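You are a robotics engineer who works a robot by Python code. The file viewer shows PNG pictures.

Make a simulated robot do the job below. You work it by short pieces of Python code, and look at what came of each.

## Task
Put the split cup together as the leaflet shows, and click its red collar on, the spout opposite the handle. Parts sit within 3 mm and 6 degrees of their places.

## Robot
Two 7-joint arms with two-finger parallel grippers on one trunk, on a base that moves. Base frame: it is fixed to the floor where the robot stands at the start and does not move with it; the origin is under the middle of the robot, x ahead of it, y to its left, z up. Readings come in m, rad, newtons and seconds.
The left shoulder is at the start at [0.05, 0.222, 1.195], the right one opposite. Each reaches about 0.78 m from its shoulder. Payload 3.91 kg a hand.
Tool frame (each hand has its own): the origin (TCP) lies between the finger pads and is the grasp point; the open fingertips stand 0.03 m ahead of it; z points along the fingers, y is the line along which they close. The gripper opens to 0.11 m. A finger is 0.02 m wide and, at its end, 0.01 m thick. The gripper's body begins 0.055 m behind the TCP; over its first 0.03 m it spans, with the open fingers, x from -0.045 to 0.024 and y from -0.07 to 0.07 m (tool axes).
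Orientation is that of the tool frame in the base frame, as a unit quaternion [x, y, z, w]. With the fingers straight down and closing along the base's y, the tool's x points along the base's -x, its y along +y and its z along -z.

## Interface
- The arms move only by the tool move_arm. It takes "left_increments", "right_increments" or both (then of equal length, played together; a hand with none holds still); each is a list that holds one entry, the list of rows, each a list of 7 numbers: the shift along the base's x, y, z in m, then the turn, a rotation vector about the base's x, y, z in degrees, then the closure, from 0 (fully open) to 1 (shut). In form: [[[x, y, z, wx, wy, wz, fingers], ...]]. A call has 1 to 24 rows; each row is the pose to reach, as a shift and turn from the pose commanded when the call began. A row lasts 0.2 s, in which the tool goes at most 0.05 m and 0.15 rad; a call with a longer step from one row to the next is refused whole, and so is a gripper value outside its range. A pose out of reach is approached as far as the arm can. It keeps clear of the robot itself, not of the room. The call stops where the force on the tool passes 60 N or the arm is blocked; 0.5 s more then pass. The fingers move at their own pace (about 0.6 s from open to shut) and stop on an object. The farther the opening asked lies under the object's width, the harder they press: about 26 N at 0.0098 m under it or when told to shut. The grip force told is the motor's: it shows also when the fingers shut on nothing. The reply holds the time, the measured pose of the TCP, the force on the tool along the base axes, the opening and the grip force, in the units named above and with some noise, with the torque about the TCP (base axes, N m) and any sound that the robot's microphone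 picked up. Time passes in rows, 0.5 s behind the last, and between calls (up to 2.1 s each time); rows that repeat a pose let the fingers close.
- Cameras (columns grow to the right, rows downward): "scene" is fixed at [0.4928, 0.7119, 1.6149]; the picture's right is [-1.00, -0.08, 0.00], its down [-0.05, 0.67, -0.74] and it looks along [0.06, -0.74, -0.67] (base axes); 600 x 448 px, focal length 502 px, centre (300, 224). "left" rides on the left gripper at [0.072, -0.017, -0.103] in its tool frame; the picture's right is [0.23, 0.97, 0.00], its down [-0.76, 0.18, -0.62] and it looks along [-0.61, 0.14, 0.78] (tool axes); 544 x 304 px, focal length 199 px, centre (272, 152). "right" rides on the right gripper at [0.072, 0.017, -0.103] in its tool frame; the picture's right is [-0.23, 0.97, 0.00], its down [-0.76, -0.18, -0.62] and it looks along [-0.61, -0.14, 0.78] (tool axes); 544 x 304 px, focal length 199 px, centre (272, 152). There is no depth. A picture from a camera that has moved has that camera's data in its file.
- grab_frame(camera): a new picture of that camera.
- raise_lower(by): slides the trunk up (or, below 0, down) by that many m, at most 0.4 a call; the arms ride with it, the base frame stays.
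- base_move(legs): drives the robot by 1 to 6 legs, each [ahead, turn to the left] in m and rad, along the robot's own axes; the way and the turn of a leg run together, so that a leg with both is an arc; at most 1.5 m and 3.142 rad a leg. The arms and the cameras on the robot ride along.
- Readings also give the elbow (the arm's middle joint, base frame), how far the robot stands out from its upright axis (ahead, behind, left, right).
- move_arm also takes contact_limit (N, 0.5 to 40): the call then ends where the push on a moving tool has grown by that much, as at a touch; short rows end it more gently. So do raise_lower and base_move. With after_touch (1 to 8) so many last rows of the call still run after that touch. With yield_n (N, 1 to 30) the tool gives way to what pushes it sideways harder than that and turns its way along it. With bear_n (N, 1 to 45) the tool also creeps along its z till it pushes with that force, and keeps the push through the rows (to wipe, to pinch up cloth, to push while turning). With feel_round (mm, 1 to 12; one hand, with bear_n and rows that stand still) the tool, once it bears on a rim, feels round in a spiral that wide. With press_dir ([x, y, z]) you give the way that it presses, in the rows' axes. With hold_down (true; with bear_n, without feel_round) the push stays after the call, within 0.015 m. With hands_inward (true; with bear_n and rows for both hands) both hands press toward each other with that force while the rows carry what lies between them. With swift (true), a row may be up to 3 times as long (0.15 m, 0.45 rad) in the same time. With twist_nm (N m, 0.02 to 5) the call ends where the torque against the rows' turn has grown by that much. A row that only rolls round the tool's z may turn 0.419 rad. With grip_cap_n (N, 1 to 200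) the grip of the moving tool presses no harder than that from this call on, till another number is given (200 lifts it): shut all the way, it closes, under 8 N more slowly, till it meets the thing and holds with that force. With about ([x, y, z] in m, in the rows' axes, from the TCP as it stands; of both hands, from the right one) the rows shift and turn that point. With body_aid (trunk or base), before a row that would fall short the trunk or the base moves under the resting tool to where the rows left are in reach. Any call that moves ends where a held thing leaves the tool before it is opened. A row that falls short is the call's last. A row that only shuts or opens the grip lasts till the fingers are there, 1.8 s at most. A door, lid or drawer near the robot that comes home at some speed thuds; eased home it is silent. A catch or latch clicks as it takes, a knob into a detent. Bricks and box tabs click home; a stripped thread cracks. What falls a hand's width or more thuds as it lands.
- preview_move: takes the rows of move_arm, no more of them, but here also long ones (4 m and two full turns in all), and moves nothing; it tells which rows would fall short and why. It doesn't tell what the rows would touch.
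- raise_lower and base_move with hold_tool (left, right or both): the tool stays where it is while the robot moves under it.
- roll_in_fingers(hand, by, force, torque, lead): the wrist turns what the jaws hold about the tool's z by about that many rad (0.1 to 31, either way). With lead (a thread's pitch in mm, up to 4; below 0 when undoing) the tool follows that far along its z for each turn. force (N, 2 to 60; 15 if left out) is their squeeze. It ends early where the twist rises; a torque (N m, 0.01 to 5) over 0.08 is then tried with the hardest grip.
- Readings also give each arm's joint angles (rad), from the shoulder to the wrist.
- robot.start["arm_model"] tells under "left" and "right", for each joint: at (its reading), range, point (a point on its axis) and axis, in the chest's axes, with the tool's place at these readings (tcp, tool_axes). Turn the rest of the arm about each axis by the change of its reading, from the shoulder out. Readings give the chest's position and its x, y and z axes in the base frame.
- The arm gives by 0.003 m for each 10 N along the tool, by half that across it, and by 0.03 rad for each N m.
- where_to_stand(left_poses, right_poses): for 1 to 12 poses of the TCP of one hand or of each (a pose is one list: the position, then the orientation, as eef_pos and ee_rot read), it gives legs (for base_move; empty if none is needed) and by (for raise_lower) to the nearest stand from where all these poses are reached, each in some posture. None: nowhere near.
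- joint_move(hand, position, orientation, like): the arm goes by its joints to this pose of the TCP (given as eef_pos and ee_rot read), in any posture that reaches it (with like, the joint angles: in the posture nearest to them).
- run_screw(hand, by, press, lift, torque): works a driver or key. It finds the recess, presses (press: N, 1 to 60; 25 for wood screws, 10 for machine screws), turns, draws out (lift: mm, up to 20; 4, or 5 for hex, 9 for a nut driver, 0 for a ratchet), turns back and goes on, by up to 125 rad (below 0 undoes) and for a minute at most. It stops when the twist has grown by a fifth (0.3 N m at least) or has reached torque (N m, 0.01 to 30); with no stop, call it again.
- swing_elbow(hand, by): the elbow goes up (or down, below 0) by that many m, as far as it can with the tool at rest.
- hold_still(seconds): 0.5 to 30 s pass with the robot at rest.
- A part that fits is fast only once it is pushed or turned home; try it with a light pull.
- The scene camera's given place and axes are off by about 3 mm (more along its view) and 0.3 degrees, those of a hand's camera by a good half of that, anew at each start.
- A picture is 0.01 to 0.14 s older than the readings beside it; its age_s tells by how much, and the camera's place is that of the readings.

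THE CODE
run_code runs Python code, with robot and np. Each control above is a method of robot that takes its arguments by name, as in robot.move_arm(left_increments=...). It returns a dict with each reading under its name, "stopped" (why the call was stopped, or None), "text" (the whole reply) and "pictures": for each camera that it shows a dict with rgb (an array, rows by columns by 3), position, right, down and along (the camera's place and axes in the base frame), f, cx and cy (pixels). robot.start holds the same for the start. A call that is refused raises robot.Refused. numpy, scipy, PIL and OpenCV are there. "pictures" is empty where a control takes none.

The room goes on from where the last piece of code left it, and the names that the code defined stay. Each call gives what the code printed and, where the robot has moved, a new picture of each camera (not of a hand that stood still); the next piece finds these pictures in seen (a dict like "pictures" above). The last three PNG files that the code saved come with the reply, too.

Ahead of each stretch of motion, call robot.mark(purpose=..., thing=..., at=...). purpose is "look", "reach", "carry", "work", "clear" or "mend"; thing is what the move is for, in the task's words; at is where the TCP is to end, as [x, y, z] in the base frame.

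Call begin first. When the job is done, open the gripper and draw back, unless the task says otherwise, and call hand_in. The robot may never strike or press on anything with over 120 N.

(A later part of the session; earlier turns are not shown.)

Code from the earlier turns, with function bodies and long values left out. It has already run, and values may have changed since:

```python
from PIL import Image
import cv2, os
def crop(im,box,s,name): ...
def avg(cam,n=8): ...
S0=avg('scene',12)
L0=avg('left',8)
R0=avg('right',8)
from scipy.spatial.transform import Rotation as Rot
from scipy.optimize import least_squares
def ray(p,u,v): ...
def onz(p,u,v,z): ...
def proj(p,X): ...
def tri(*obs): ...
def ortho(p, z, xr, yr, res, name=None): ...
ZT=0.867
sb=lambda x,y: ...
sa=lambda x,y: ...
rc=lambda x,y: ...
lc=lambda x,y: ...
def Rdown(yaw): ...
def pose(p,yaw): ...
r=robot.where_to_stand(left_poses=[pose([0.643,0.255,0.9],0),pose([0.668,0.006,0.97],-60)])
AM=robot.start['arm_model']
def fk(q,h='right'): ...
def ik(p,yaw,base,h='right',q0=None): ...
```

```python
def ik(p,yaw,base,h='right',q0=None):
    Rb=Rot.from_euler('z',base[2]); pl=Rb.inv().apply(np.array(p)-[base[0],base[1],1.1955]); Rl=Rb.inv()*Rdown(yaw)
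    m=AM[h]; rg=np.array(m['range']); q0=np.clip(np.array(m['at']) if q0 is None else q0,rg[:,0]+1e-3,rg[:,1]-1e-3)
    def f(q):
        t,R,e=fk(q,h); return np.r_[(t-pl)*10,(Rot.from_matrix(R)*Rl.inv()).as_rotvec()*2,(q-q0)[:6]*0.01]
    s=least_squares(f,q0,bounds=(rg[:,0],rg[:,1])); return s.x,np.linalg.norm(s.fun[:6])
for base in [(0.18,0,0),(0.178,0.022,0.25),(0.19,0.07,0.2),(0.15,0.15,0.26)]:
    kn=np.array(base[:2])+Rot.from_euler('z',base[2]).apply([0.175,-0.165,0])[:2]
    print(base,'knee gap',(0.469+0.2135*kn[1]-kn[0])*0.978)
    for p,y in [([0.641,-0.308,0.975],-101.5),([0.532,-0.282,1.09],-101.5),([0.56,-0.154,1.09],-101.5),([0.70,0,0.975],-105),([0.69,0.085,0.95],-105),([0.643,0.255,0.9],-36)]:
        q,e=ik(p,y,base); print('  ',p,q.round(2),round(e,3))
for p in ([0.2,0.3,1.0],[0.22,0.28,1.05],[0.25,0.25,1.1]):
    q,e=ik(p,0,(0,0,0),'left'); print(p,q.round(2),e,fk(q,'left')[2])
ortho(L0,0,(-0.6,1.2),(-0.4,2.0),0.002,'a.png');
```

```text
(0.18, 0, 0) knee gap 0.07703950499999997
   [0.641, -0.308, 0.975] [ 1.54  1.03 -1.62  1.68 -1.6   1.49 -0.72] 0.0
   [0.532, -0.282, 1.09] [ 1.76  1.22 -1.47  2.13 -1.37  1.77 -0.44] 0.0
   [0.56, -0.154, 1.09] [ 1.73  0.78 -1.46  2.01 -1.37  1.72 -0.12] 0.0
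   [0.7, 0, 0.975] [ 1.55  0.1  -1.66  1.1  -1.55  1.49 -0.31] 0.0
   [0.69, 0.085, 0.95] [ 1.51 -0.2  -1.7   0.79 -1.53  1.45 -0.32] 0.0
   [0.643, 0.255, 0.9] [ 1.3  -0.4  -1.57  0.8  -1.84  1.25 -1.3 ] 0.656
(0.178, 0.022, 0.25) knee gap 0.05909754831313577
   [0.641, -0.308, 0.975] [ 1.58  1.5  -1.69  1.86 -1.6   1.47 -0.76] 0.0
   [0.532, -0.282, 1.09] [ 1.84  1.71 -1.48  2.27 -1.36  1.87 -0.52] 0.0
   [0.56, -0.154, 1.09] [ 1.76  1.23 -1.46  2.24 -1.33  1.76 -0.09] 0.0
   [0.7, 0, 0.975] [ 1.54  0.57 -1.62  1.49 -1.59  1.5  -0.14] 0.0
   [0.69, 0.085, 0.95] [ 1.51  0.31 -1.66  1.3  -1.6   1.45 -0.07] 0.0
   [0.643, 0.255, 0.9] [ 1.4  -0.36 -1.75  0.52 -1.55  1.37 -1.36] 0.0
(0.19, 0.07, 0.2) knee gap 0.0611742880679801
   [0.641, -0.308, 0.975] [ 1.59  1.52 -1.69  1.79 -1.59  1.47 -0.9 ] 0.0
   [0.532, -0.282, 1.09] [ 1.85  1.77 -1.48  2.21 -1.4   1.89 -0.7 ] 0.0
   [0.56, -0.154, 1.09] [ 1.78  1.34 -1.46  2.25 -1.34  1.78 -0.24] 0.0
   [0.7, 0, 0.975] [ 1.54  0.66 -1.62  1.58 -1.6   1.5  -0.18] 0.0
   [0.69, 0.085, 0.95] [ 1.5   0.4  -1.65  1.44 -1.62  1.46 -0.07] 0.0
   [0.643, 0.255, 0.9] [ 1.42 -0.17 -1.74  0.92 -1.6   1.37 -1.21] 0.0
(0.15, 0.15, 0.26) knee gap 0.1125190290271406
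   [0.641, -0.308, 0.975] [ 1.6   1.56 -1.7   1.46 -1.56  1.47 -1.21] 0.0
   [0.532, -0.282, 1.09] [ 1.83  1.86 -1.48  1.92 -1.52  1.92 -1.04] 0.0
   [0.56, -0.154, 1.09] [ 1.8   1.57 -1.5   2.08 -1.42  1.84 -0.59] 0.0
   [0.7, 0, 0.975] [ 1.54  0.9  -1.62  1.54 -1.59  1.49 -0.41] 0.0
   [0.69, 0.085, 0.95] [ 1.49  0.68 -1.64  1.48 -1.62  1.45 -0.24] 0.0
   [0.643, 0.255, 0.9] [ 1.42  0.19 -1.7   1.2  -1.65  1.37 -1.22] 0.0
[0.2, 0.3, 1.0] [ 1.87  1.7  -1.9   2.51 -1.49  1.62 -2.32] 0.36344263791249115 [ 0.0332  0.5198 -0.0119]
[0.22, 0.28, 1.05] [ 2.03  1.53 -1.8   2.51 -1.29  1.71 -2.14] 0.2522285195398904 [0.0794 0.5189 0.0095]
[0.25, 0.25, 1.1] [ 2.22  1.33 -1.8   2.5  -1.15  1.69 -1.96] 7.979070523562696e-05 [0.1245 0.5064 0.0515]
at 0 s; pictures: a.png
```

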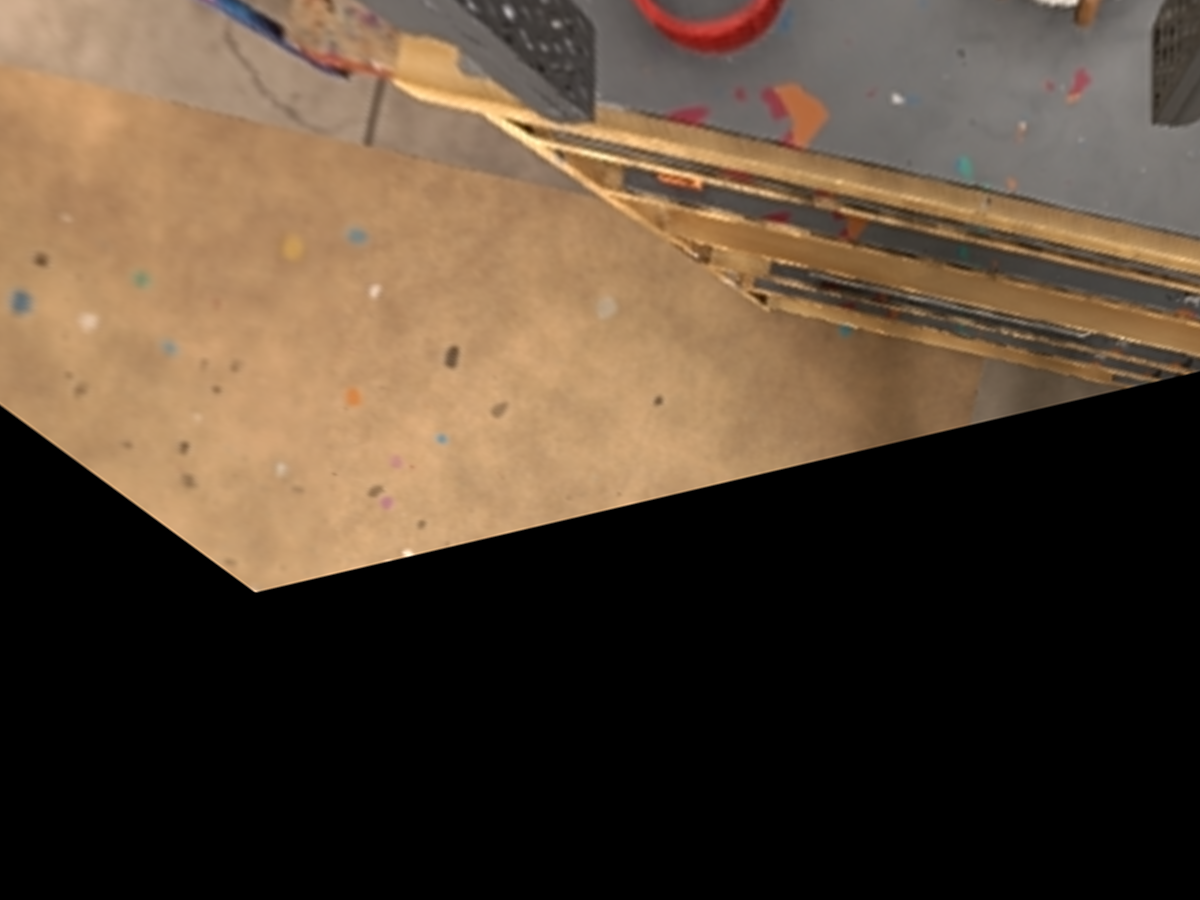

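```python
ST=robot.start
def show(r,h='right'):
    global ST
    ST=r
    print('t',r['t'],'stop',r['stopped'],'pos',r[h+'_eef_pos'],'eul',(Rot.from_quat(r[h+'_ee_rot'])*Rdown(0).inv()).as_euler('zyx',degrees=True).round(2),'F',r[h+'_wrist_force'],'T',r[h+'_torque'],'w',r[h+'_gripper_width'],'g',r[h+'_gripper_force'])
    ex=[l for l in r['text'].split('\n') if not l.startswith(('t:','left_','right_','trunk travel','stands out','chest','robot x'))]
    if ex: print('   ',ex)
def ease(n):
    s=np.arange(1,n+1)/n; return 0.5*s+0.5*(s*s*(3-2*s))
robot.mark(purpose='clear',thing='idle left hand, out of the way of the cup',at=[0.26,0.25,1.16])
d=np.array([0.26,0.25,1.16])-np.array(ST['left_eef_pos'])
r=robot.move_arm(left_increments=[[list(d*s)+[0,0,0,0] for s in ease(7)]]); show(r,'left')
robot.mark(purpose='reach',thing='split cup and its parts',at=[0.567,-0.008,1.227])
r=robot.base_move(legs=[[0.07,0.85],[0.138,-0.58]]); print(r['text']); ST=r
```

```text
t 1.9 stop None pos [0.2627, 0.2499, 1.1598] eul [ 0.   -0.23 -0.  ] F [0.4, 0.0, 0.7] T [0.02, 0.03, 0.01] w 0.11 g 0.0
    ["left joints allow a turn about the tool's z of: [1.047, -5.061]"]
t: 6.2
left_eef_pos: [0.3607, 0.4117, 1.1605]
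left_ee_rot: [-0.138, 0.99, 0.0, 0.001]
left_wrist_force: [-0.6, -0.6, 0.0]
left_torque: [-0.05, 0.0, 0.02]
left_gripper_width: 0.11
left_gripper_force: 0.1
left_joint angles: [2.327, 1.237, -1.702, 2.349, -0.977, 1.805, -1.974]
left_elbow: [0.1699, 0.6165, 1.2726]
right_eef_pos: [0.5661, -0.0036, 1.2266]
right_ee_rot: [-0.137, 0.991, 0.0, 0.0]
right_wrist_force: [0.0, -0.2, 0.4]
right_torque: [-0.02, -0.02, 0.0]
right_gripper_width: 0.1099
right_gripper_force: 0.0
right_joint angles: [1.993, 0.874, -1.3, 1.913, -1.072, 2.011, -1.95]
right_elbow: [0.5218, -0.2616, 1.2852]
trunk travel left (down, up): [-0.437, 0.046]
robot x, y, heading: [0.1748, 0.0994, 0.282]
stands out: [0.391, 0.293, 0.558, 0.505]
chest position: [0.177, 0.1015, 1.1947]
chest axes: [[0.9619, 0.2732, 0.0003], [-0.2732, 0.9619, -0.0004], [-0.0004, 0.0003, 1.0]]
at 6 s; pictures: scene, right, left
```

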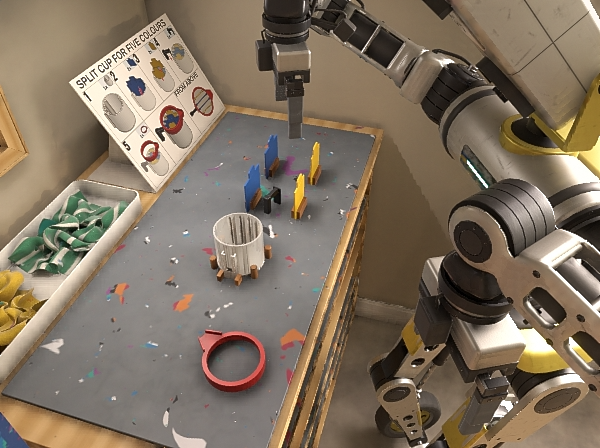

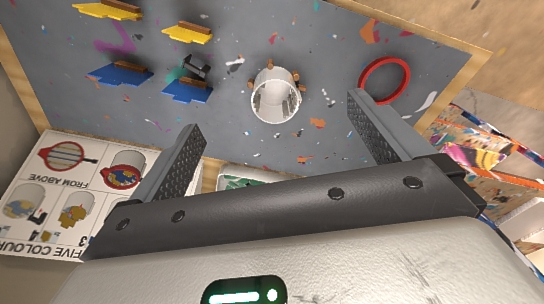

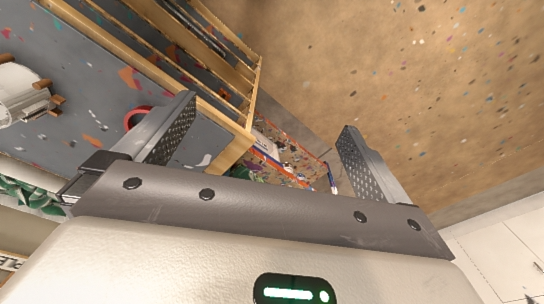

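```python
def avg(cam,n=8,verbose=False):
    ims=[];ps=[];rs=[]
    for i in range(n):
        r=robot.grab_frame(camera=cam); p=r['pictures'][cam]; ims.append(p['rgb'].astype(float)); ps.append(p); rs.append(r)
        if verbose: print(r.get('t'),p['position'],p['along'],p['age_s'],r.get('right_eef_pos'))
    p=dict(p); p['rgb']=np.clip(np.mean(ims,0),0,255); p['all']=ims; p['cam']=cam
    for k in ('position','right','down','along'): p[k]=np.mean([q[k] for q in ps],0)
    return p
R1=avg('right',6,True); L1=avg('left',6); S1=avg('scene',6)
S0['cam']='scene';R0['cam']='right';L0['cam']='left'
print(robot.grab_frame(camera='right')['text'])
crop(R1,(235,55,320,130),12,'a.png')
crop(L1,(0,45,85,135),11,'b.png')
Image.fromarray(R1['rgb'].astype(np.uint8)[120:270,0:170]).resize((1190,1050),Image.BICUBIC).rotate(180).save('c.png')
```

```text
None [ 0.4921 -0.0076  1.3294] [ 0.6216  0.0301 -0.7827] 0.052 None
None [ 0.4921 -0.0076  1.3294] [ 0.6216  0.0301 -0.7827] 0.052 None
None [ 0.4921 -0.0076  1.3294] [ 0.6216  0.0301 -0.7827] 0.052 None
None [ 0.4921 -0.0076  1.3294] [ 0.6216  0.0301 -0.7827] 0.052 None
None [ 0.4921 -0.0076  1.3294] [ 0.6216  0.0301 -0.7827] 0.052 None
None [ 0.4921 -0.0076  1.3294] [ 0.6216  0.0301 -0.7827] 0.052 None
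taken
at 6 s; pictures: a.png, b.png, c.png
```

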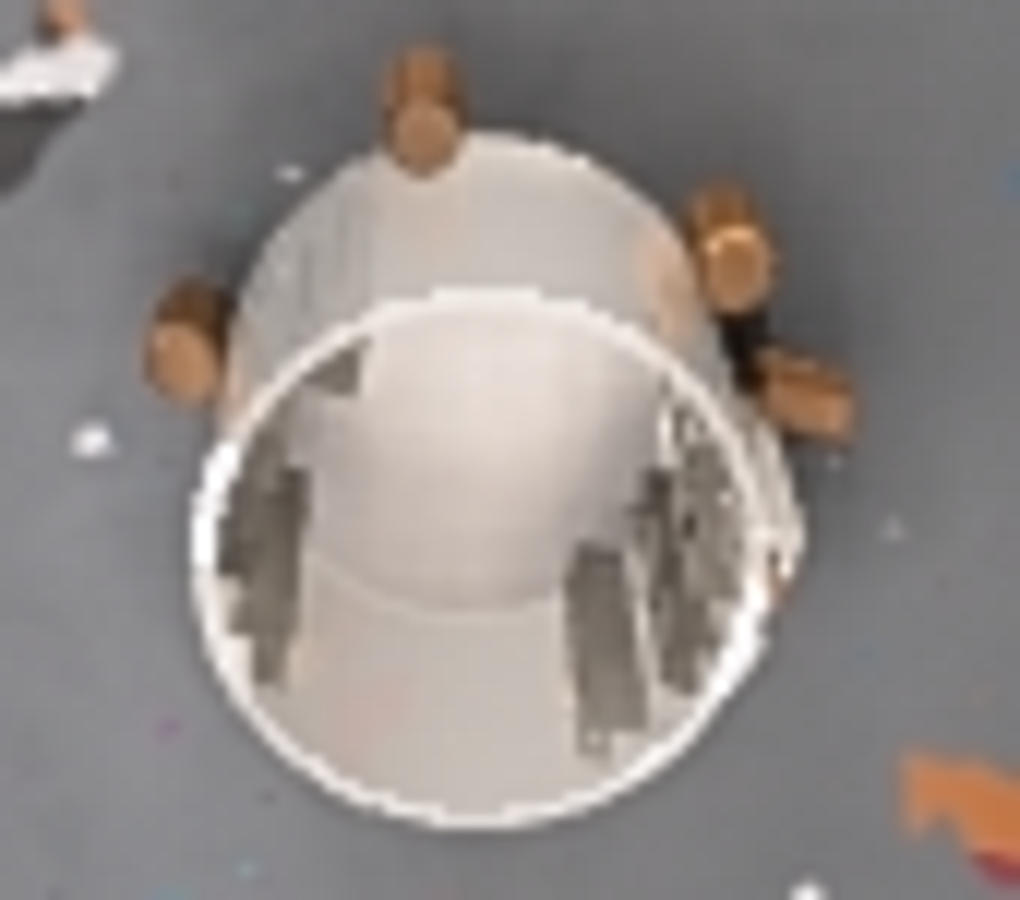

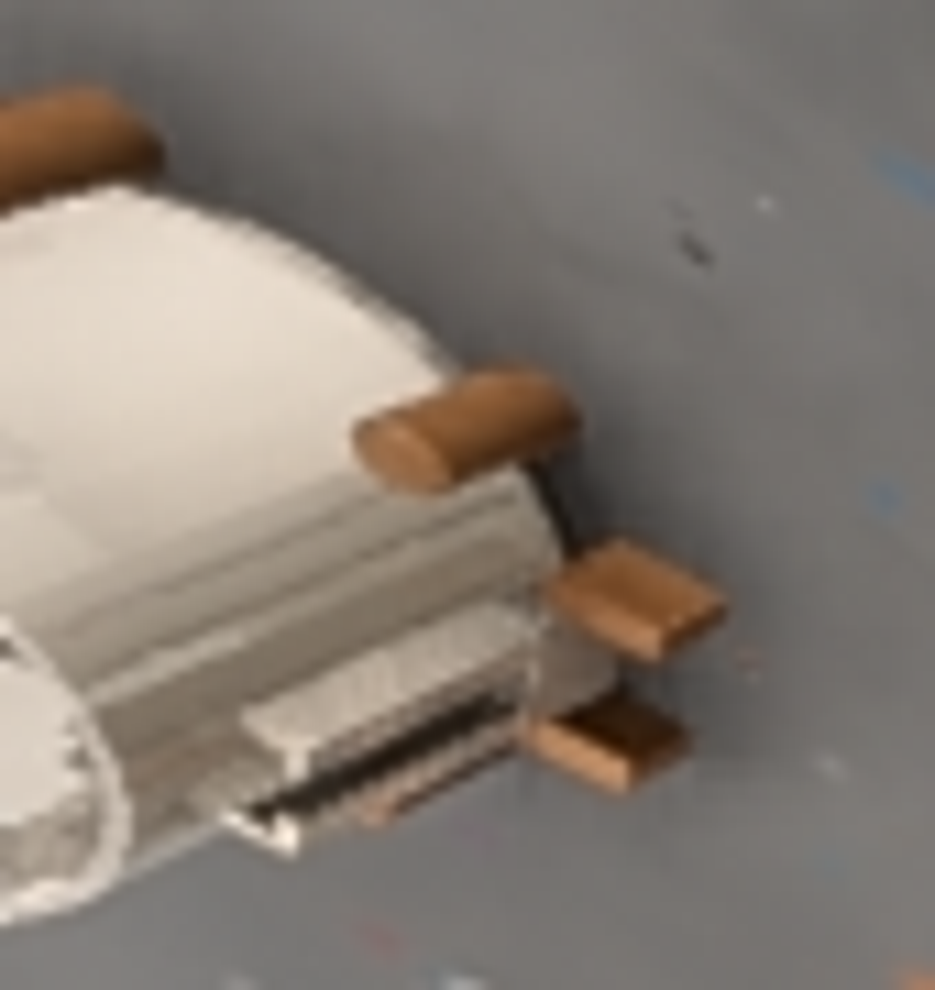

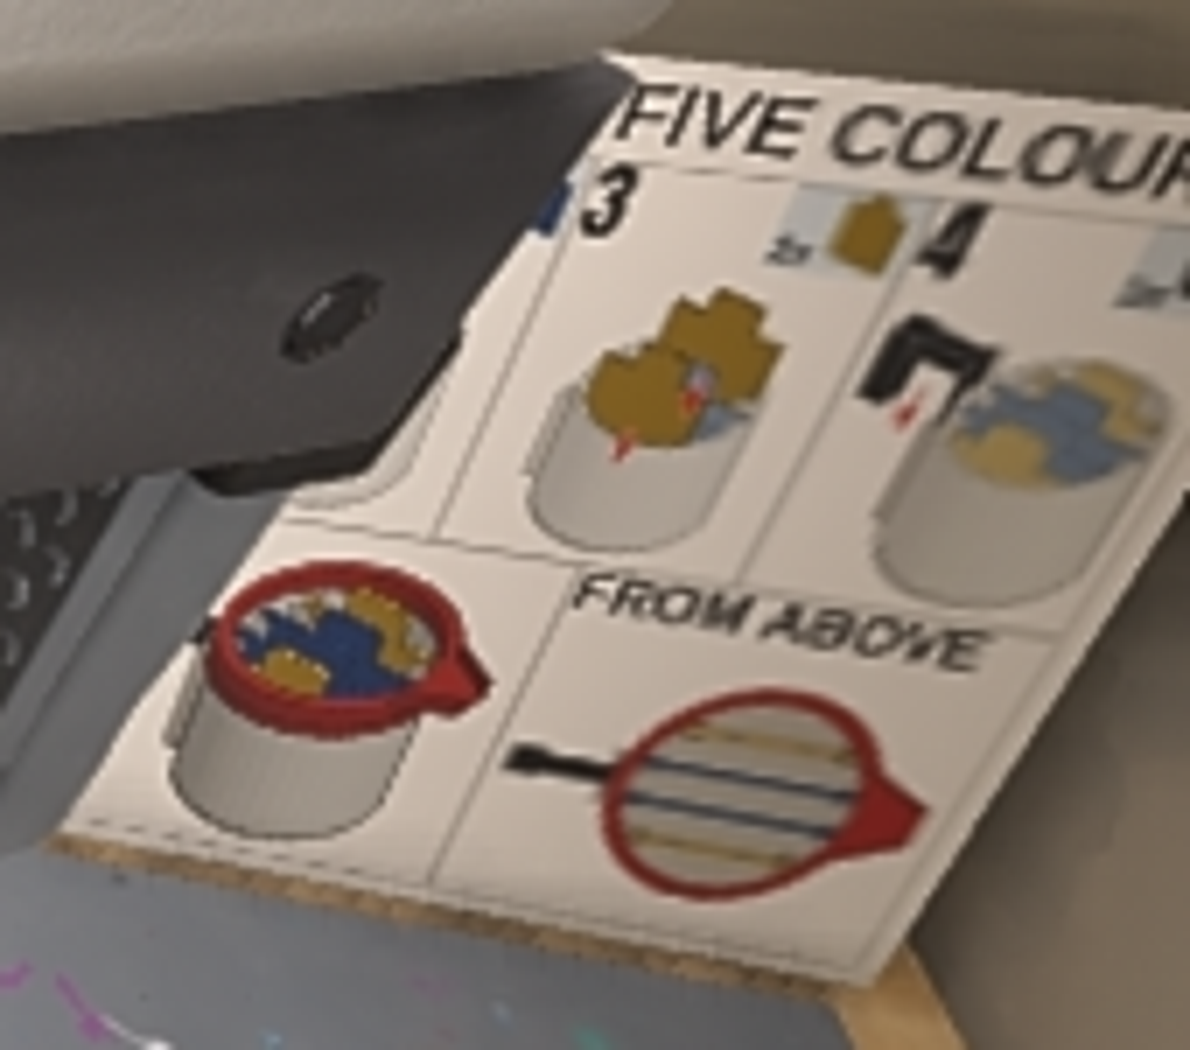

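```python
from scipy import ndimage as ndi
from scipy.sparse import lil_matrix
V={'S0':S0,'R0':R0,'L0':L0,'R1':R1,'L1':L1}
C={k:dict(v) for k,v in V.items()}   # corrected cameras
XR=(0.36,0.9);YR=(-0.5,0.42);RES=0.0008
O=ortho(S0,ZT,XR,YR,RES).astype(np.float32)
bg=cv2.medianBlur(O.astype(np.uint8),41).astype(np.float32)
sal=cv2.GaussianBlur(np.linalg.norm(O-bg,axis=2),(0,0),2)
mask=np.zeros(sal.shape,np.uint8)
def opx(x,y): return [int((YR[1]-y)/RES),int((XR[1]-x)/RES)]
def old(u,v): return opx(0.9-v*0.0008,0.45-u*0.0008)
cv2.fillPoly(mask,[np.array([old(135,15),old(730,15),old(1170,110),old(1170,625),old(960,575),old(60,390)])],1)
for poly in ([(175,270),(310,215),(352,240),(352,350),(280,405),(185,385)],[(455,230),(600,185),(690,172),(755,225),(990,235),(1175,275),(1175,325),(1000,352),(880,352),(860,378),(730,355),(700,332),(620,350),(620,378),(480,352),(455,300)],[(710,390),(940,385),(960,425),(1140,430),(1140,478),(990,490),(875,480),(860,450),(720,440)]):
    cv2.fillPoly(mask,[np.array([old(*p) for p in poly])],0)
pk=(sal==ndi.maximum_filter(sal,17))&(sal>13)&(mask>0)
ii,jj=np.nonzero(pk); FP=np.c_[XR[1]-ii*RES,YR[1]-jj*RES,np.full(len(ii),ZT)]
FUV=proj(S0,FP); print(len(FP))
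GM={}
def gmask(cam,w):
    m=np.ones((304,544),np.uint8)
    if cam=='right': cv2.fillPoly(m,[np.array([(40,304),(100,200),(420,152),(455,150),(544,260),(544,304)])],0)
    else: cv2.fillPoly(m,[np.array([(504,304),(444,200),(124,152),(89,150),(0,260),(0,304)])],0)
    return m
def patch(p,X,half,res):
    g=np.arange(-half,half+1)*res
    A,B=np.meshgrid(X[0]-g,X[1]-g,indexing='ij')
    uv=proj(p,np.stack([A,B,np.full_like(A,X[2])],-1))-0.5
    return cv2.remap(np.asarray(p['rgb']).astype(np.float32),uv[...,0].astype(np.float32),uv[...,1].astype(np.float32),cv2.INTER_CUBIC),uv
OBS={}
def match(k,srch=14,thr=0.8):
    p=C[k]; out={}; res=0.0006; h=18
    gm=gmask(p['cam'],0)
    for i in range(len(FP)):
        X=onz(C['S0'],*FUV[i],FP[i,2])
        if (X-p['position'])@p['along']<0.05: continue
        I,uv=patch(p,X,h+srch,res); u=uv[srch:-srch,srch:-srch]
        if u[...,0].min()<0 or u[...,0].max()>543 or u[...,1].min()<0 or u[...,1].max()>303: continue
        if not gm[u[...,1].astype(int),u[...,0].astype(int)].all(): continue
        T,_=patch(C['S0'],X,h,res)
        I=cv2.GaussianBlur(I,(0,0),2.2);T=cv2.GaussianBlur(T,(0,0),2.0)
        m=cv2.matchTemplate(I,T,cv2.TM_CCOEFF_NORMED)
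        a,b=np.unravel_index(m.argmax(),m.shape)
        if m[a,b]<thr or min(a,b)==0 or max(a,b)==2*srch: continue
        da=0.5*(m[a-1,b]-m[a+1,b])/(m[a-1,b]-2*m[a,b]+m[a+1,b]); db=0.5*(m[a,b-1]-m[a,b+1])/(m[a,b-1]-2*m[a,b]+m[a,b+1])
        out[i]=proj(p,X-np.array([(a+da-srch)*res,(b+db-srch)*res,0]))
    OBS[k]=out; return len(out)
OBS['S0']={i:FUV[i] for i in range(len(FP))}
CAMS=['scene','right','left']; MNT={c:np.zeros(7) for c in CAMS}; PV={}
def corr(p,m=None,e=None):
    m=MNT[p['cam']] if m is None else m
    A=np.c_[p['right'],p['down'],p['along']]; U,_,W=np.linalg.svd(A); A=U@W
    q=dict(p); pos=p['position']+A@m[:3]; A=A@Rot.from_rotvec(m[3:6]).as_matrix()
    if e is not None: pos=pos+e[:3]; A=Rot.from_rotvec(e[3:]).as_matrix()@A
    q.update(position=pos,right=A[:,0],down=A[:,1],along=A[:,2],f=p['f']*(1+m[6])); return q
XP={}  # extra 3D points: name -> {view:(u,v)}
XPos={}; EXTRA=[]
def ba(sp=0.0003,sr=0.0007,sf=0.002,verbose=True):
    global ZT
    ks=list(V); n=len(FP); xn=list(XP)
    for a in xn:
        if a not in XPos: XPos[a]=tri(*[(C[k],*uv) for k,uv in XP[a].items()])[0]
    x0=np.r_[np.concatenate([MNT[c] for c in CAMS]),np.concatenate([PV.get(k,np.zeros(6)) for k in ks]),ZT,FP[:,:2].ravel(),np.array([XPos[a] for a in xn]).ravel()]
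    o=21+6*len(ks)
    ob={k:(np.array(list(OBS[k]),int),np.array(list(OBS[k].values())).reshape(-1,2)) for k in ks}
    def f(x,rep=False):
        F=np.c_[x[o+1:o+1+2*n].reshape(-1,2),np.full(n,x[o])]; G=x[o+1+2*n:].reshape(-1,3); rs=[]
        for j,c in enumerate(CAMS):
            s=1 if c=='scene' else 0.55
            rs.append(x[7*j:7*j+7]/np.array([.003*s,.003*s,.005*s,.005*s,.005*s,.005*s,sf]))
        for j,k in enumerate(ks):
            ci=CAMS.index(V[k]['cam']); e=x[21+6*j:27+6*j]; w=3 if k in('R0','L0') else 1
            rs.append(e/np.array([sp*w]*3+[sr*w]*3))
            q=corr(V[k],x[7*ci:7*ci+7],e); d=proj(q,F[ob[k][0]])-ob[k][1]; d0=d
            d=d/0.25; d=d/(1+(d**2).sum(1,keepdims=True)/4)**0.4
            rs.append(d.ravel())
            for a,g in zip(xn,G):
                if k in XP[a]: rs.append((proj(q,g)-XP[a][k])/0.4)
            if rep:
                C[k]=q; PV[k]=e
                if verbose: print(k,len(d0),'med px',np.median(np.linalg.norm(d0,axis=1)).round(2),'e',(e*1000).round(2))
        for g in EXTRA: rs.append(g(x[7:14],x[o]))
        return np.concatenate(rs)
    s=least_squares(f,x0,x_scale=0.001,max_nfev=40); x=s.x; f(x,True)
    for j,c in enumerate(CAMS): MNT[c]=x[7*j:7*j+7]
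    ZT=x[o]; FP[:,:2]=x[o+1:o+1+2*n].reshape(-1,2); FP[:,2]=ZT
    for a,g in zip(xn,x[o+1+2*n:].reshape(-1,3)): XPos[a]=g
    sd=np.sqrt(np.diag(np.linalg.pinv(s.jac.T@s.jac)))
    print('ZT',ZT,sd[o],{c:(MNT[c]*1000).round(2) for c in CAMS},'sd right',(sd[7:14]*1000).round(2))
for it in range(2):
    print([match(k,20 if it==0 else 6) for k in V if k!='S0']); ba()
```

```text
107
[31, 30, 73, 26]
S0 107 med px 0.07 e [ 0.03 -0.01  0.01  0.03  0.11 -0.13]
R0 31 med px 0.09 e [ 0.46 -0.21  0.07 -0.45 -0.66  0.97]
L0 30 med px 0.09 e [ 0.16 -0.17  0.52 -2.05 -0.92 -0.03]
R1 73 med px 0.08 e [-0.06  0.03 -0.02  0.1   0.01 -0.08]
L1 26 med px 0.07 e [-0.03  0.01 -0.05  0.1   0.05  0.08]
ZT 0.8706811047716326 0.0021151756856722065 {'scene': array([-2.64, -1.  ,  0.77, -1.85,  8.52,  0.38,  0.35]), 'right': array([ 0.79, -0.39,  0.34, -1.21,  1.11,  0.43,  0.29]), 'left': array([ 0.18, -0.07, -0.76, -0.84, -0.92, -2.19, -0.95])} sd right [1.31 1.28 1.8  1.64 1.45 1.46 1.81]
[30, 33, 72, 28]
S0 107 med px 0.06 e [ 0.03 -0.01  0.01  0.03  0.1  -0.13]
R0 30 med px 0.1 e [ 0.52 -0.29 -0.01 -0.13 -0.69  1.34]
L0 33 med px 0.06 e [ 0.15 -0.27  0.62 -1.37 -0.8   0.32]
R1 72 med px 0.07 e [-0.07  0.05 -0.01  0.06 -0.02 -0.15]
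L1 28 med px 0.07 e [-0.03  0.02 -0.06  0.04 -0.    0.05]
ZT 0.8711052122834123 0.002101052807043425 {'scene': array([-2.69, -1.01,  1.03, -1.78,  8.49,  0.72,  0.5 ]), 'right': array([ 1.11, -0.4 ,  0.47, -1.5 ,  0.79,  0.59, -0.13]), 'left': array([-0.09, -0.03, -0.87, -1.08, -0.87, -2.32, -0.56])} sd right [1.29 1.27 1.79 1.62 1.43 1.45 1.77]
at 6 s; pictures: none, as the robot has not moved
```

```python
sb=lambda x,y:('S0',(190+x/6,120+y/6))
sa=lambda x,y:('S0',(235+x/13,155+y/13))
rc=lambda x,y:('R0',(220+x/6,100+y/6))
lc=lambda x,y:('L0',(20+x/7,40+y/7))
def T3(*o): return tri(*[(C[k],*uv) for k,uv in o])
PTS={'Y1+':(sa(778,487),rc(657,238)),'Y1-':(sa(890,255),rc(482,239),lc(668,405)),'Y1t+':(sa(812,345),rc(612,266),lc(815,507)),'Y1t-':(sa(858,245),rc(537,266),lc(708,463)),
'Y2+':(sb(727,232),rc(324,242),lc(412,316)),'Y2-':(sb(777,141),rc(147,242),lc(106,200)),'B1+':(sa(128,402),rc(635,440)),'B1-':(sa(303,122),rc(442,440),lc(641,686)),'B2+':(sb(451,198),rc(342,440),lc(486,631)),'B2-':(sb(519,92),rc(152,442),lc(160,526))}
for k,o in PTS.items(): print(k,T3(*o))
def cur(h='right'): return np.array(ST[h+'_eef_pos']),Rot.from_quat(ST[h+'_ee_rot'])
GR=0.0
def cl(w): return float(np.clip(1-w/0.11,0,1))
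def rows_to(p,R=None,g=None,n=None,via=None,step=0.03,rstep=0.11,gfrom=0.0):
    p0,R0_=cur(); p=np.array(p,float); rv=np.zeros(3) if R is None else (R*R0_.inv()).as_rotvec()
    g=GR if g is None else g
    cp=np.array([p0]+([np.array(v,float) for v in via] if via else [])+[p])
    def bez(t):
        c=cp.copy()
        while len(c)>1: c=c[:-1]*(1-t)+c[1:]*t
        return c[0]
    B=np.array([bez(t) for t in np.linspace(0,1,200)]); L=np.r_[0,np.cumsum(np.linalg.norm(np.diff(B,axis=0),axis=1))]
    if n is None: n=int(min(24,max(2,np.ceil(L[-1]/step),np.ceil(np.linalg.norm(rv)/rstep))))
    rows=[]
    for s in ease(n):
        q=np.array([np.interp(s*L[-1],L,B[:,i]) for i in range(3)]); sg=np.clip((s-gfrom)/(1-gfrom),0,1)
        rows.append([float(x) for x in list(q-p0)+list(np.degrees(rv*sg))+[np.clip(GR+(g-GR)*sg,0,1)]])
    return rows,g
def go(p,R=None,g=None,n=None,via=None,step=0.03,rstep=0.11,gfrom=0.0,**kw):
    global GR
    rows,g=rows_to(p,R,g,n,via,step,rstep,gfrom)
    r=robot.move_arm(right_increments=[rows],**kw); GR=g; show(r); return r
B1=(T3(*PTS['B1+'])[0]+T3(*PTS['B1-'])[0])/2; print(B1)
tgt=[B1[0],B1[1],1.03]
rows,_=rows_to(tgt,Rdown(-101.8),cl(0.028),via=[[0.66,-0.16,1.16]])
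print(robot.preview_move(right_increments=[rows])['text'])
```

```text
Y1+ (array([ 0.5631, -0.1189,  0.9507]), [array([0.06, 0.05]), array([-0.01,  0.07])])
Y1- (array([ 0.5488, -0.1848,  0.9488]), [array([0.25, 0.33]), array([-0.05, -0.15]), array([-0.32,  0.55])])
Y1t+ (array([ 0.56  , -0.1385,  0.9658]), [array([-0.35, -0.29]), array([ 0.13, -0.24]), array([ 0.  , -0.22])])
Y1t- (array([ 0.5538, -0.1662,  0.9651]), [array([-0.09,  0.02]), array([ 0.07, -0.27]), array([-0.25,  0.18])])
Y2+ (array([ 0.5353, -0.2446,  0.9508]), [array([0.16, 0.3 ]), array([0.  , 0.03]), array([-0.35,  0.23])])
Y2- (array([ 0.5198, -0.3111,  0.9501]), [array([-0.13,  0.05]), array([ 0.1 , -0.12]), array([-0.42, -0.08])])
B1+ (array([ 0.6723, -0.1338,  0.9501]), [array([-0.03, -0.04]), array([ 0.01, -0.04])])
B1- (array([ 0.6547, -0.2173,  0.9483]), [array([-0.12, -0.03]), array([0.09, 0.02]), array([-0.11, -0.16])])
B2+ (array([ 0.6438, -0.2607,  0.949 ]), [array([0.12, 0.5 ]), array([0.07, 0.04]), array([-0.64,  0.23])])
B2- (array([ 0.6265, -0.3444,  0.9471]), [array([ 0.04, -0.15]), array([-0.09, -0.17]), array([0.3 , 0.24])])
[ 0.6635 -0.1755  0.9492]
every row is in reach
at 6 s; pictures: scene
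```

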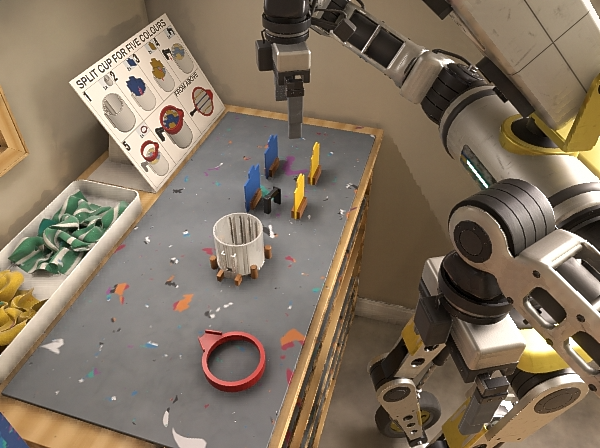

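```python
robot.mark(purpose='reach',thing='first blue divider',at=[0.6635,-0.1755,0.983])
r=go(tgt,Rdown(-101.8),cl(0.028),via=[[0.66,-0.16,1.16]]); print(r['text'])
def snap(k,cam='right',n=5):
    V[k]=avg(cam,n); V[k]['st']={a:b for a,b in ST.items() if a!='pictures'}; del V[k]['all']; C[k]=corr(V[k]); print(k,'matches',match(k,8)); return V[k]
snap('R2'); crop(V['R2'],(170,0,400,200),5,'a.png')
```

```text
t 10.4 stop None pos [0.6641, -0.1747, 1.0289] eul [-101.93    0.     -0.  ] F [-0.7, -0.6, -0.3] T [-0.04, 0.03, 0.02] w 0.0278 g 0.0
    ["right joints allow a turn about the tool's z of: [3.491, -2.269]"]
t: 10.4
left_eef_pos: [0.3614, 0.4107, 1.1606]
left_ee_rot: [-0.138, 0.99, 0.0, 0.001]
left_wrist_force: [0.6, -0.4, -0.2]
left_torque: [0.0, 0.04, -0.01]
left_gripper_width: 0.11
left_gripper_force: 0.1
left_joint angles: [2.327, 1.239, -1.702, 2.349, -0.977, 1.805, -1.974]
left_elbow: [0.1699, 0.6165, 1.2726]
right_eef_pos: [0.6641, -0.1747, 1.0289]
right_ee_rot: [0.777, 0.63, 0.0, 0.0]
right_wrist_force: [-0.7, -0.6, -0.3]
right_torque: [-0.04, 0.03, 0.02]
right_gripper_width: 0.0278
right_gripper_force: 0.0
right_joint angles: [1.915, 1.363, -1.885, 1.838, -1.496, 1.576, -0.623]
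right_elbow: [0.4397, -0.3532, 1.2163]
right joints allow a turn about the tool's z of: [3.491, -2.269]
trunk travel left (down, up): [-0.437, 0.046]
robot x, y, heading: [0.1751, 0.0996, 0.28]
stands out: [0.468, 0.293, 0.558, 0.571]
chest position: [0.1777, 0.1006, 1.1944]
chest axes: [[0.9621, 0.2728, 0.0], [-0.2728, 0.9621, 0.0], [0.0, 0.0, 1.0]]
R2 matches 19
at 10 s; pictures: scene, right, a.png
```

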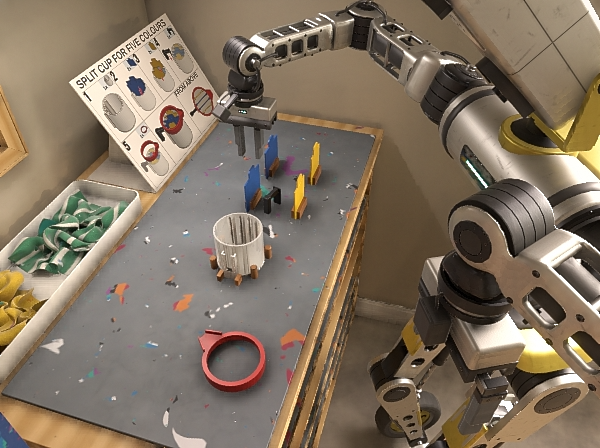

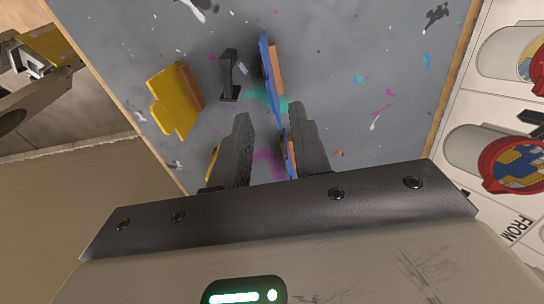

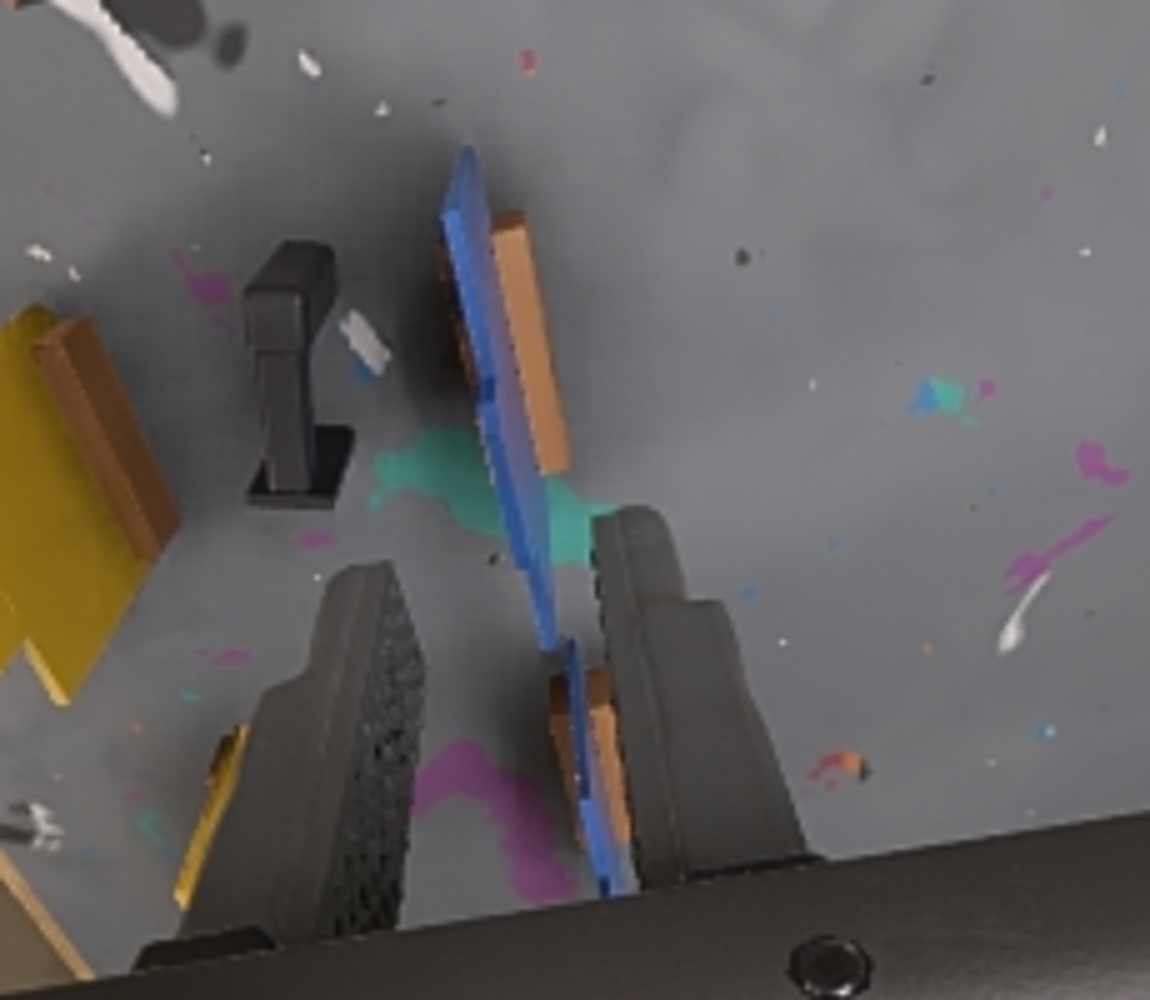

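```python
ba()
CT=np.array([0.072,0.017,-0.103])
print('cam in tool from readings',Rot.from_quat(ST['right_ee_rot']).inv().apply(V['R2']['position']-ST['right_eef_pos']), Rot.from_quat(robot.start['right_ee_rot']).inv().apply(R0['position']-robot.start['right_eef_pos']))
for p,q in ((V['R2'],ST['right_ee_rot']),(R0,robot.start['right_ee_rot']),(R1,[-0.137,0.991,0,0])):
    print(Rot.from_quat(q).inv().apply([p['right'],p['down'],p['along']]).ravel())
for k,o in PTS.items(): print(k,T3(*o))
def overlay(p,box,s,polys,name=None,gain=1.0):
    x0,y0,x1,y1=box
    im=cv2.resize(np.clip(np.asarray(p['rgb'])[y0:y1,x0:x1]*gain,0,255).astype(np.uint8),None,fx=s,fy=s,interpolation=cv2.INTER_CUBIC)
    for pl,col in polys:
        uv=(proj(p,np.array(pl))-[x0,y0])*s-0.5
        cv2.polylines(im,[np.round(uv*16).astype(np.int32)],False,col,1,cv2.LINE_AA,4)
    if name: Image.fromarray(im).save(name)
    return im
def axes(a):
    a=np.radians(a); return np.array([np.cos(a),np.sin(a),0]),np.array([-np.sin(a),np.cos(a),0])
Z=np.array([0,0,1.])
def divider(c,a,W,H=0.078,tw=0.030,th=0.016,t=0.003,col=(0,255,0),R=None):
    n,u=axes(a); z=Z
    if R is not None: n,u,z=R.T
    pr=[(-W/2,-H),(-W/2,0),(-tw/2,0),(-tw/2,th),(tw/2,th),(tw/2,0),(W/2,0),(W/2,-H),(-W/2,-H)]
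    out=[([c+u*p+z*q+n*s*t/2 for p,q in pr],col) for s in (-1,1)]
    out+=[([c+u*p+z*q+n*s*t/2 for s in (-1,1)],col) for p,q in pr]
    return out
def fingers(p,R,w,col=(255,0,0)):
    return [([p+R.apply([x,s*w/2,z]) for x,z in ((.01,-.02),(.01,.03),(-.01,.03),(-.01,-.02))],col) for s in (-1,1)]
B1=(T3(*PTS['B1+'])[0]+T3(*PTS['B1-'])[0])/2; print(B1)
S2=corr(avg('scene',5))
pl=divider(B1,-11.8,0.087)+fingers(*cur(),0.0278)
overlay(C['R2'],(225,20,320,160),8,pl,'a.png'); overlay(S2,(220,120,290,220),11,pl,'b.png'); overlay(C['R1'],(150,60,225,115),12,pl,'c.png');
```

```text
S0 107 med px 0.06 e [ 0.03 -0.01  0.01  0.03  0.11 -0.13]
R0 30 med px 0.1 e [ 0.59 -0.27  0.04 -0.27 -0.58  1.8 ]
L0 33 med px 0.07 e [ 0.33 -0.41  0.65 -1.42 -0.85  0.29]
R1 72 med px 0.07 e [-0.07  0.06  0.05 -0.04 -0.    0.3 ]
L1 28 med px 0.07 e [-0.04  0.01 -0.06  0.04  0.01  0.06]
R2 19 med px 0.08 e [-0.03  0.02 -0.08 -0.13 -0.08 -0.52]
ZT 0.8705410591714132 0.0015560298835336837 {'scene': array([-3.4 , -1.56,  0.81, -2.11,  8.42,  0.48,  0.44]), 'right': array([ 0.34, -0.33,  1.2 , -2.31,  0.67,  0.97, -0.55]), 'left': array([-0.68,  0.11, -0.63, -1.04, -0.75, -2.45, -0.47])} sd right [0.51 1.02 1.29 1.32 1.19 1.27 1.59]
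cam in tool from readings [ 0.0702  0.0175 -0.1036] [ 0.0743  0.0168 -0.102 ]
[-0.2246  0.9745  0.0019 -0.7624 -0.1746 -0.6231 -0.6068 -0.1414  0.7822]
[-0.2285  0.9736 -0.0007 -0.7624 -0.1795 -0.6217 -0.6053 -0.1415  0.7833]
[-0.2254  0.9743 -0.0007 -0.7625 -0.1769 -0.6224 -0.6065 -0.1397  0.7827]
Y1+ (array([ 0.564 , -0.1197,  0.9502]), [array([0.07, 0.07]), array([-0.02,  0.09])])
Y1- (array([ 0.5497, -0.1857,  0.9483]), [array([0.27, 0.33]), array([-0.06, -0.13]), array([-0.31,  0.54])])
Y1t+ (array([ 0.5608, -0.1394,  0.9653]), [array([-0.33, -0.28]), array([ 0.12, -0.21]), array([ 0.01, -0.23])])
Y1t- (array([ 0.5547, -0.167 ,  0.9647]), [array([-0.08,  0.03]), array([ 0.06, -0.25]), array([-0.24,  0.17])])
Y2+ (array([ 0.5362, -0.2455,  0.9503]), [array([0.17, 0.31]), array([-0.01,  0.06]), array([-0.33,  0.22])])
Y2- (array([ 0.5206, -0.3121,  0.9496]), [array([-0.11,  0.06]), array([ 0.1, -0.1]), array([-0.4 , -0.09])])
B1+ (array([ 0.6733, -0.1346,  0.9497]), [array([-0.03, -0.03]), array([ 0.01, -0.03])])
B1- (array([ 0.6557, -0.2182,  0.9478]), [array([-0.11, -0.03]), array([0.08, 0.02]), array([-0.09, -0.16])])
B2+ (array([ 0.6448, -0.2617,  0.9485]), [array([0.13, 0.5 ]), array([0.06, 0.04]), array([-0.63,  0.23])])
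B2- (array([ 0.6274, -0.3455,  0.9466]), [array([ 0.05, -0.16]), array([-0.09, -0.17]), array([0.32, 0.24])])
[ 0.6645 -0.1764  0.9487]
at 10 s; pictures: a.png, b.png, c.png
```

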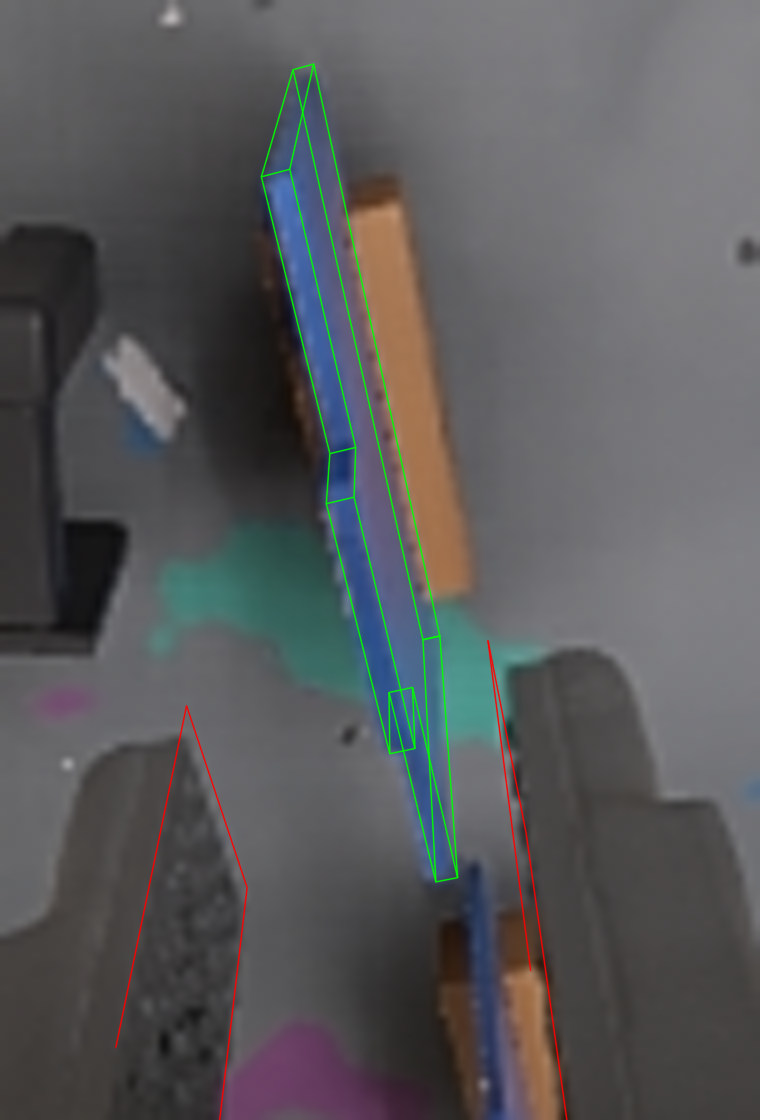

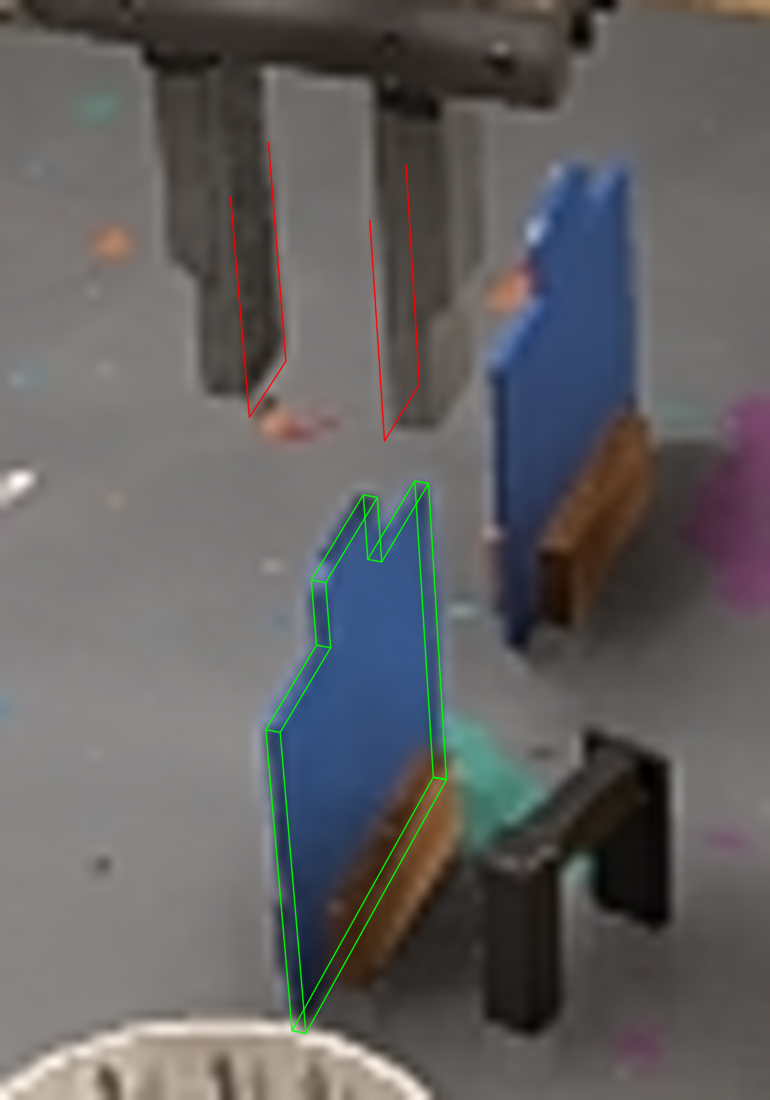

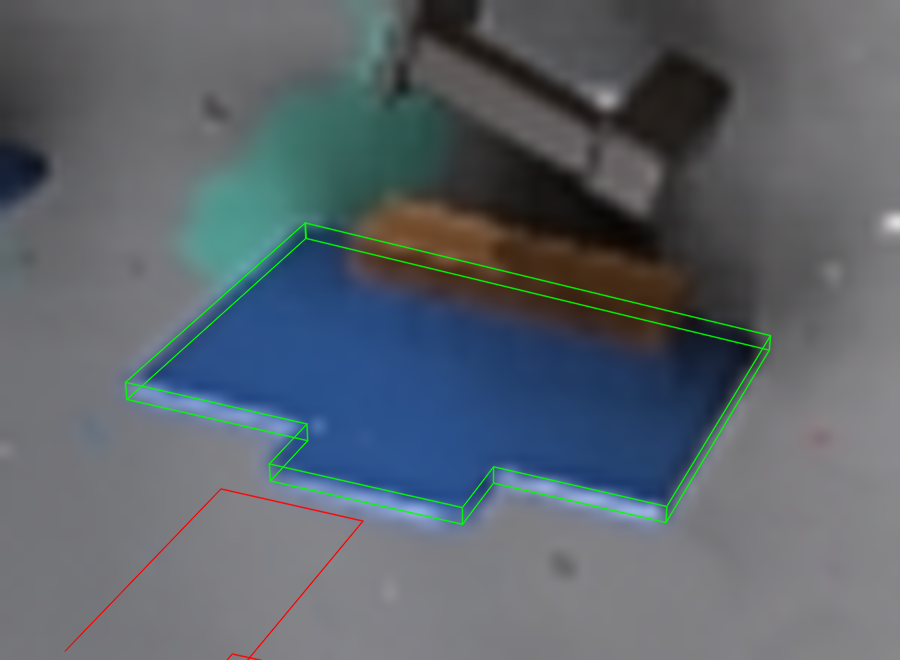

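```python
AT=np.array([[-0.2268,0.9739,0.0],[-0.7622,-0.1775,-0.6225],[-0.6063,-0.1412,0.7826]]).T
U_,_,W_=np.linalg.svd(AT); AT=U_@W_; CT=np.array([0.0723,0.0169,-0.1028])
def tcp_of(p):
    R=Rot.from_matrix(np.c_[p['right'],p['down'],p['along']]@AT.T); return np.array(p['position'])-R.apply(CT),R
def cur(h='right'):
    return tcp_of(robot.grab_frame(camera='right')['pictures']['right'])
LOG=[]
def show(r,h='right'):
    global ST
    ST=r; p,R=cur(); LOG.append((p,R,np.array(r['right_eef_pos']),r['right_ee_rot']))
    print('t',r['t'],'stop',r['stopped'],'tcp',p,'rd',r[h+'_eef_pos'],'eul',(R*Rdown(0).inv()).as_euler('zyx',degrees=True).round(2),'F',r[h+'_wrist_force'],'T',r[h+'_torque'],'w',r[h+'_gripper_width'],'g',r[h+'_gripper_force'])
    ex=[l for l in r['text'].split('\n') if not l.startswith(('t:','left_e','right_e','left_w','right_w','left_t','right_t','left_g','right_g','left_j','right_j','right joints','trunk travel','stands out','chest','robot x'))]
    if ex: print('   ',ex)
show(ST)
go([0.6644,-0.1763,0.9795],Rdown(-102.5),cl(0.02),n=4)
snap('R3')
overlay(C['R3'],(225,20,320,180),7,divider(B1,-12.5,0.087)+fingers(*cur(),0.02),'a.png');
```

```text
t 10.4 stop None tcp [ 0.6642 -0.1769  1.0298] rd [0.6641, -0.1747, 1.0289] eul [-101.8     0.12    0.01] F [-0.7, -0.6, -0.3] T [-0.04, 0.03, 0.02] w 0.0278 g 0.0
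t 11.6 stop None tcp [ 0.6637 -0.1765  0.9785] rd [0.6641, -0.1745, 0.9778] eul [-102.33   -0.34   -0.03] F [0.3, -0.2, -0.3] T [-0.01, 0.0, 0.0] w 0.0198 g 0.0
R3 matches 11
at 12 s; pictures: scene, right, a.png
```

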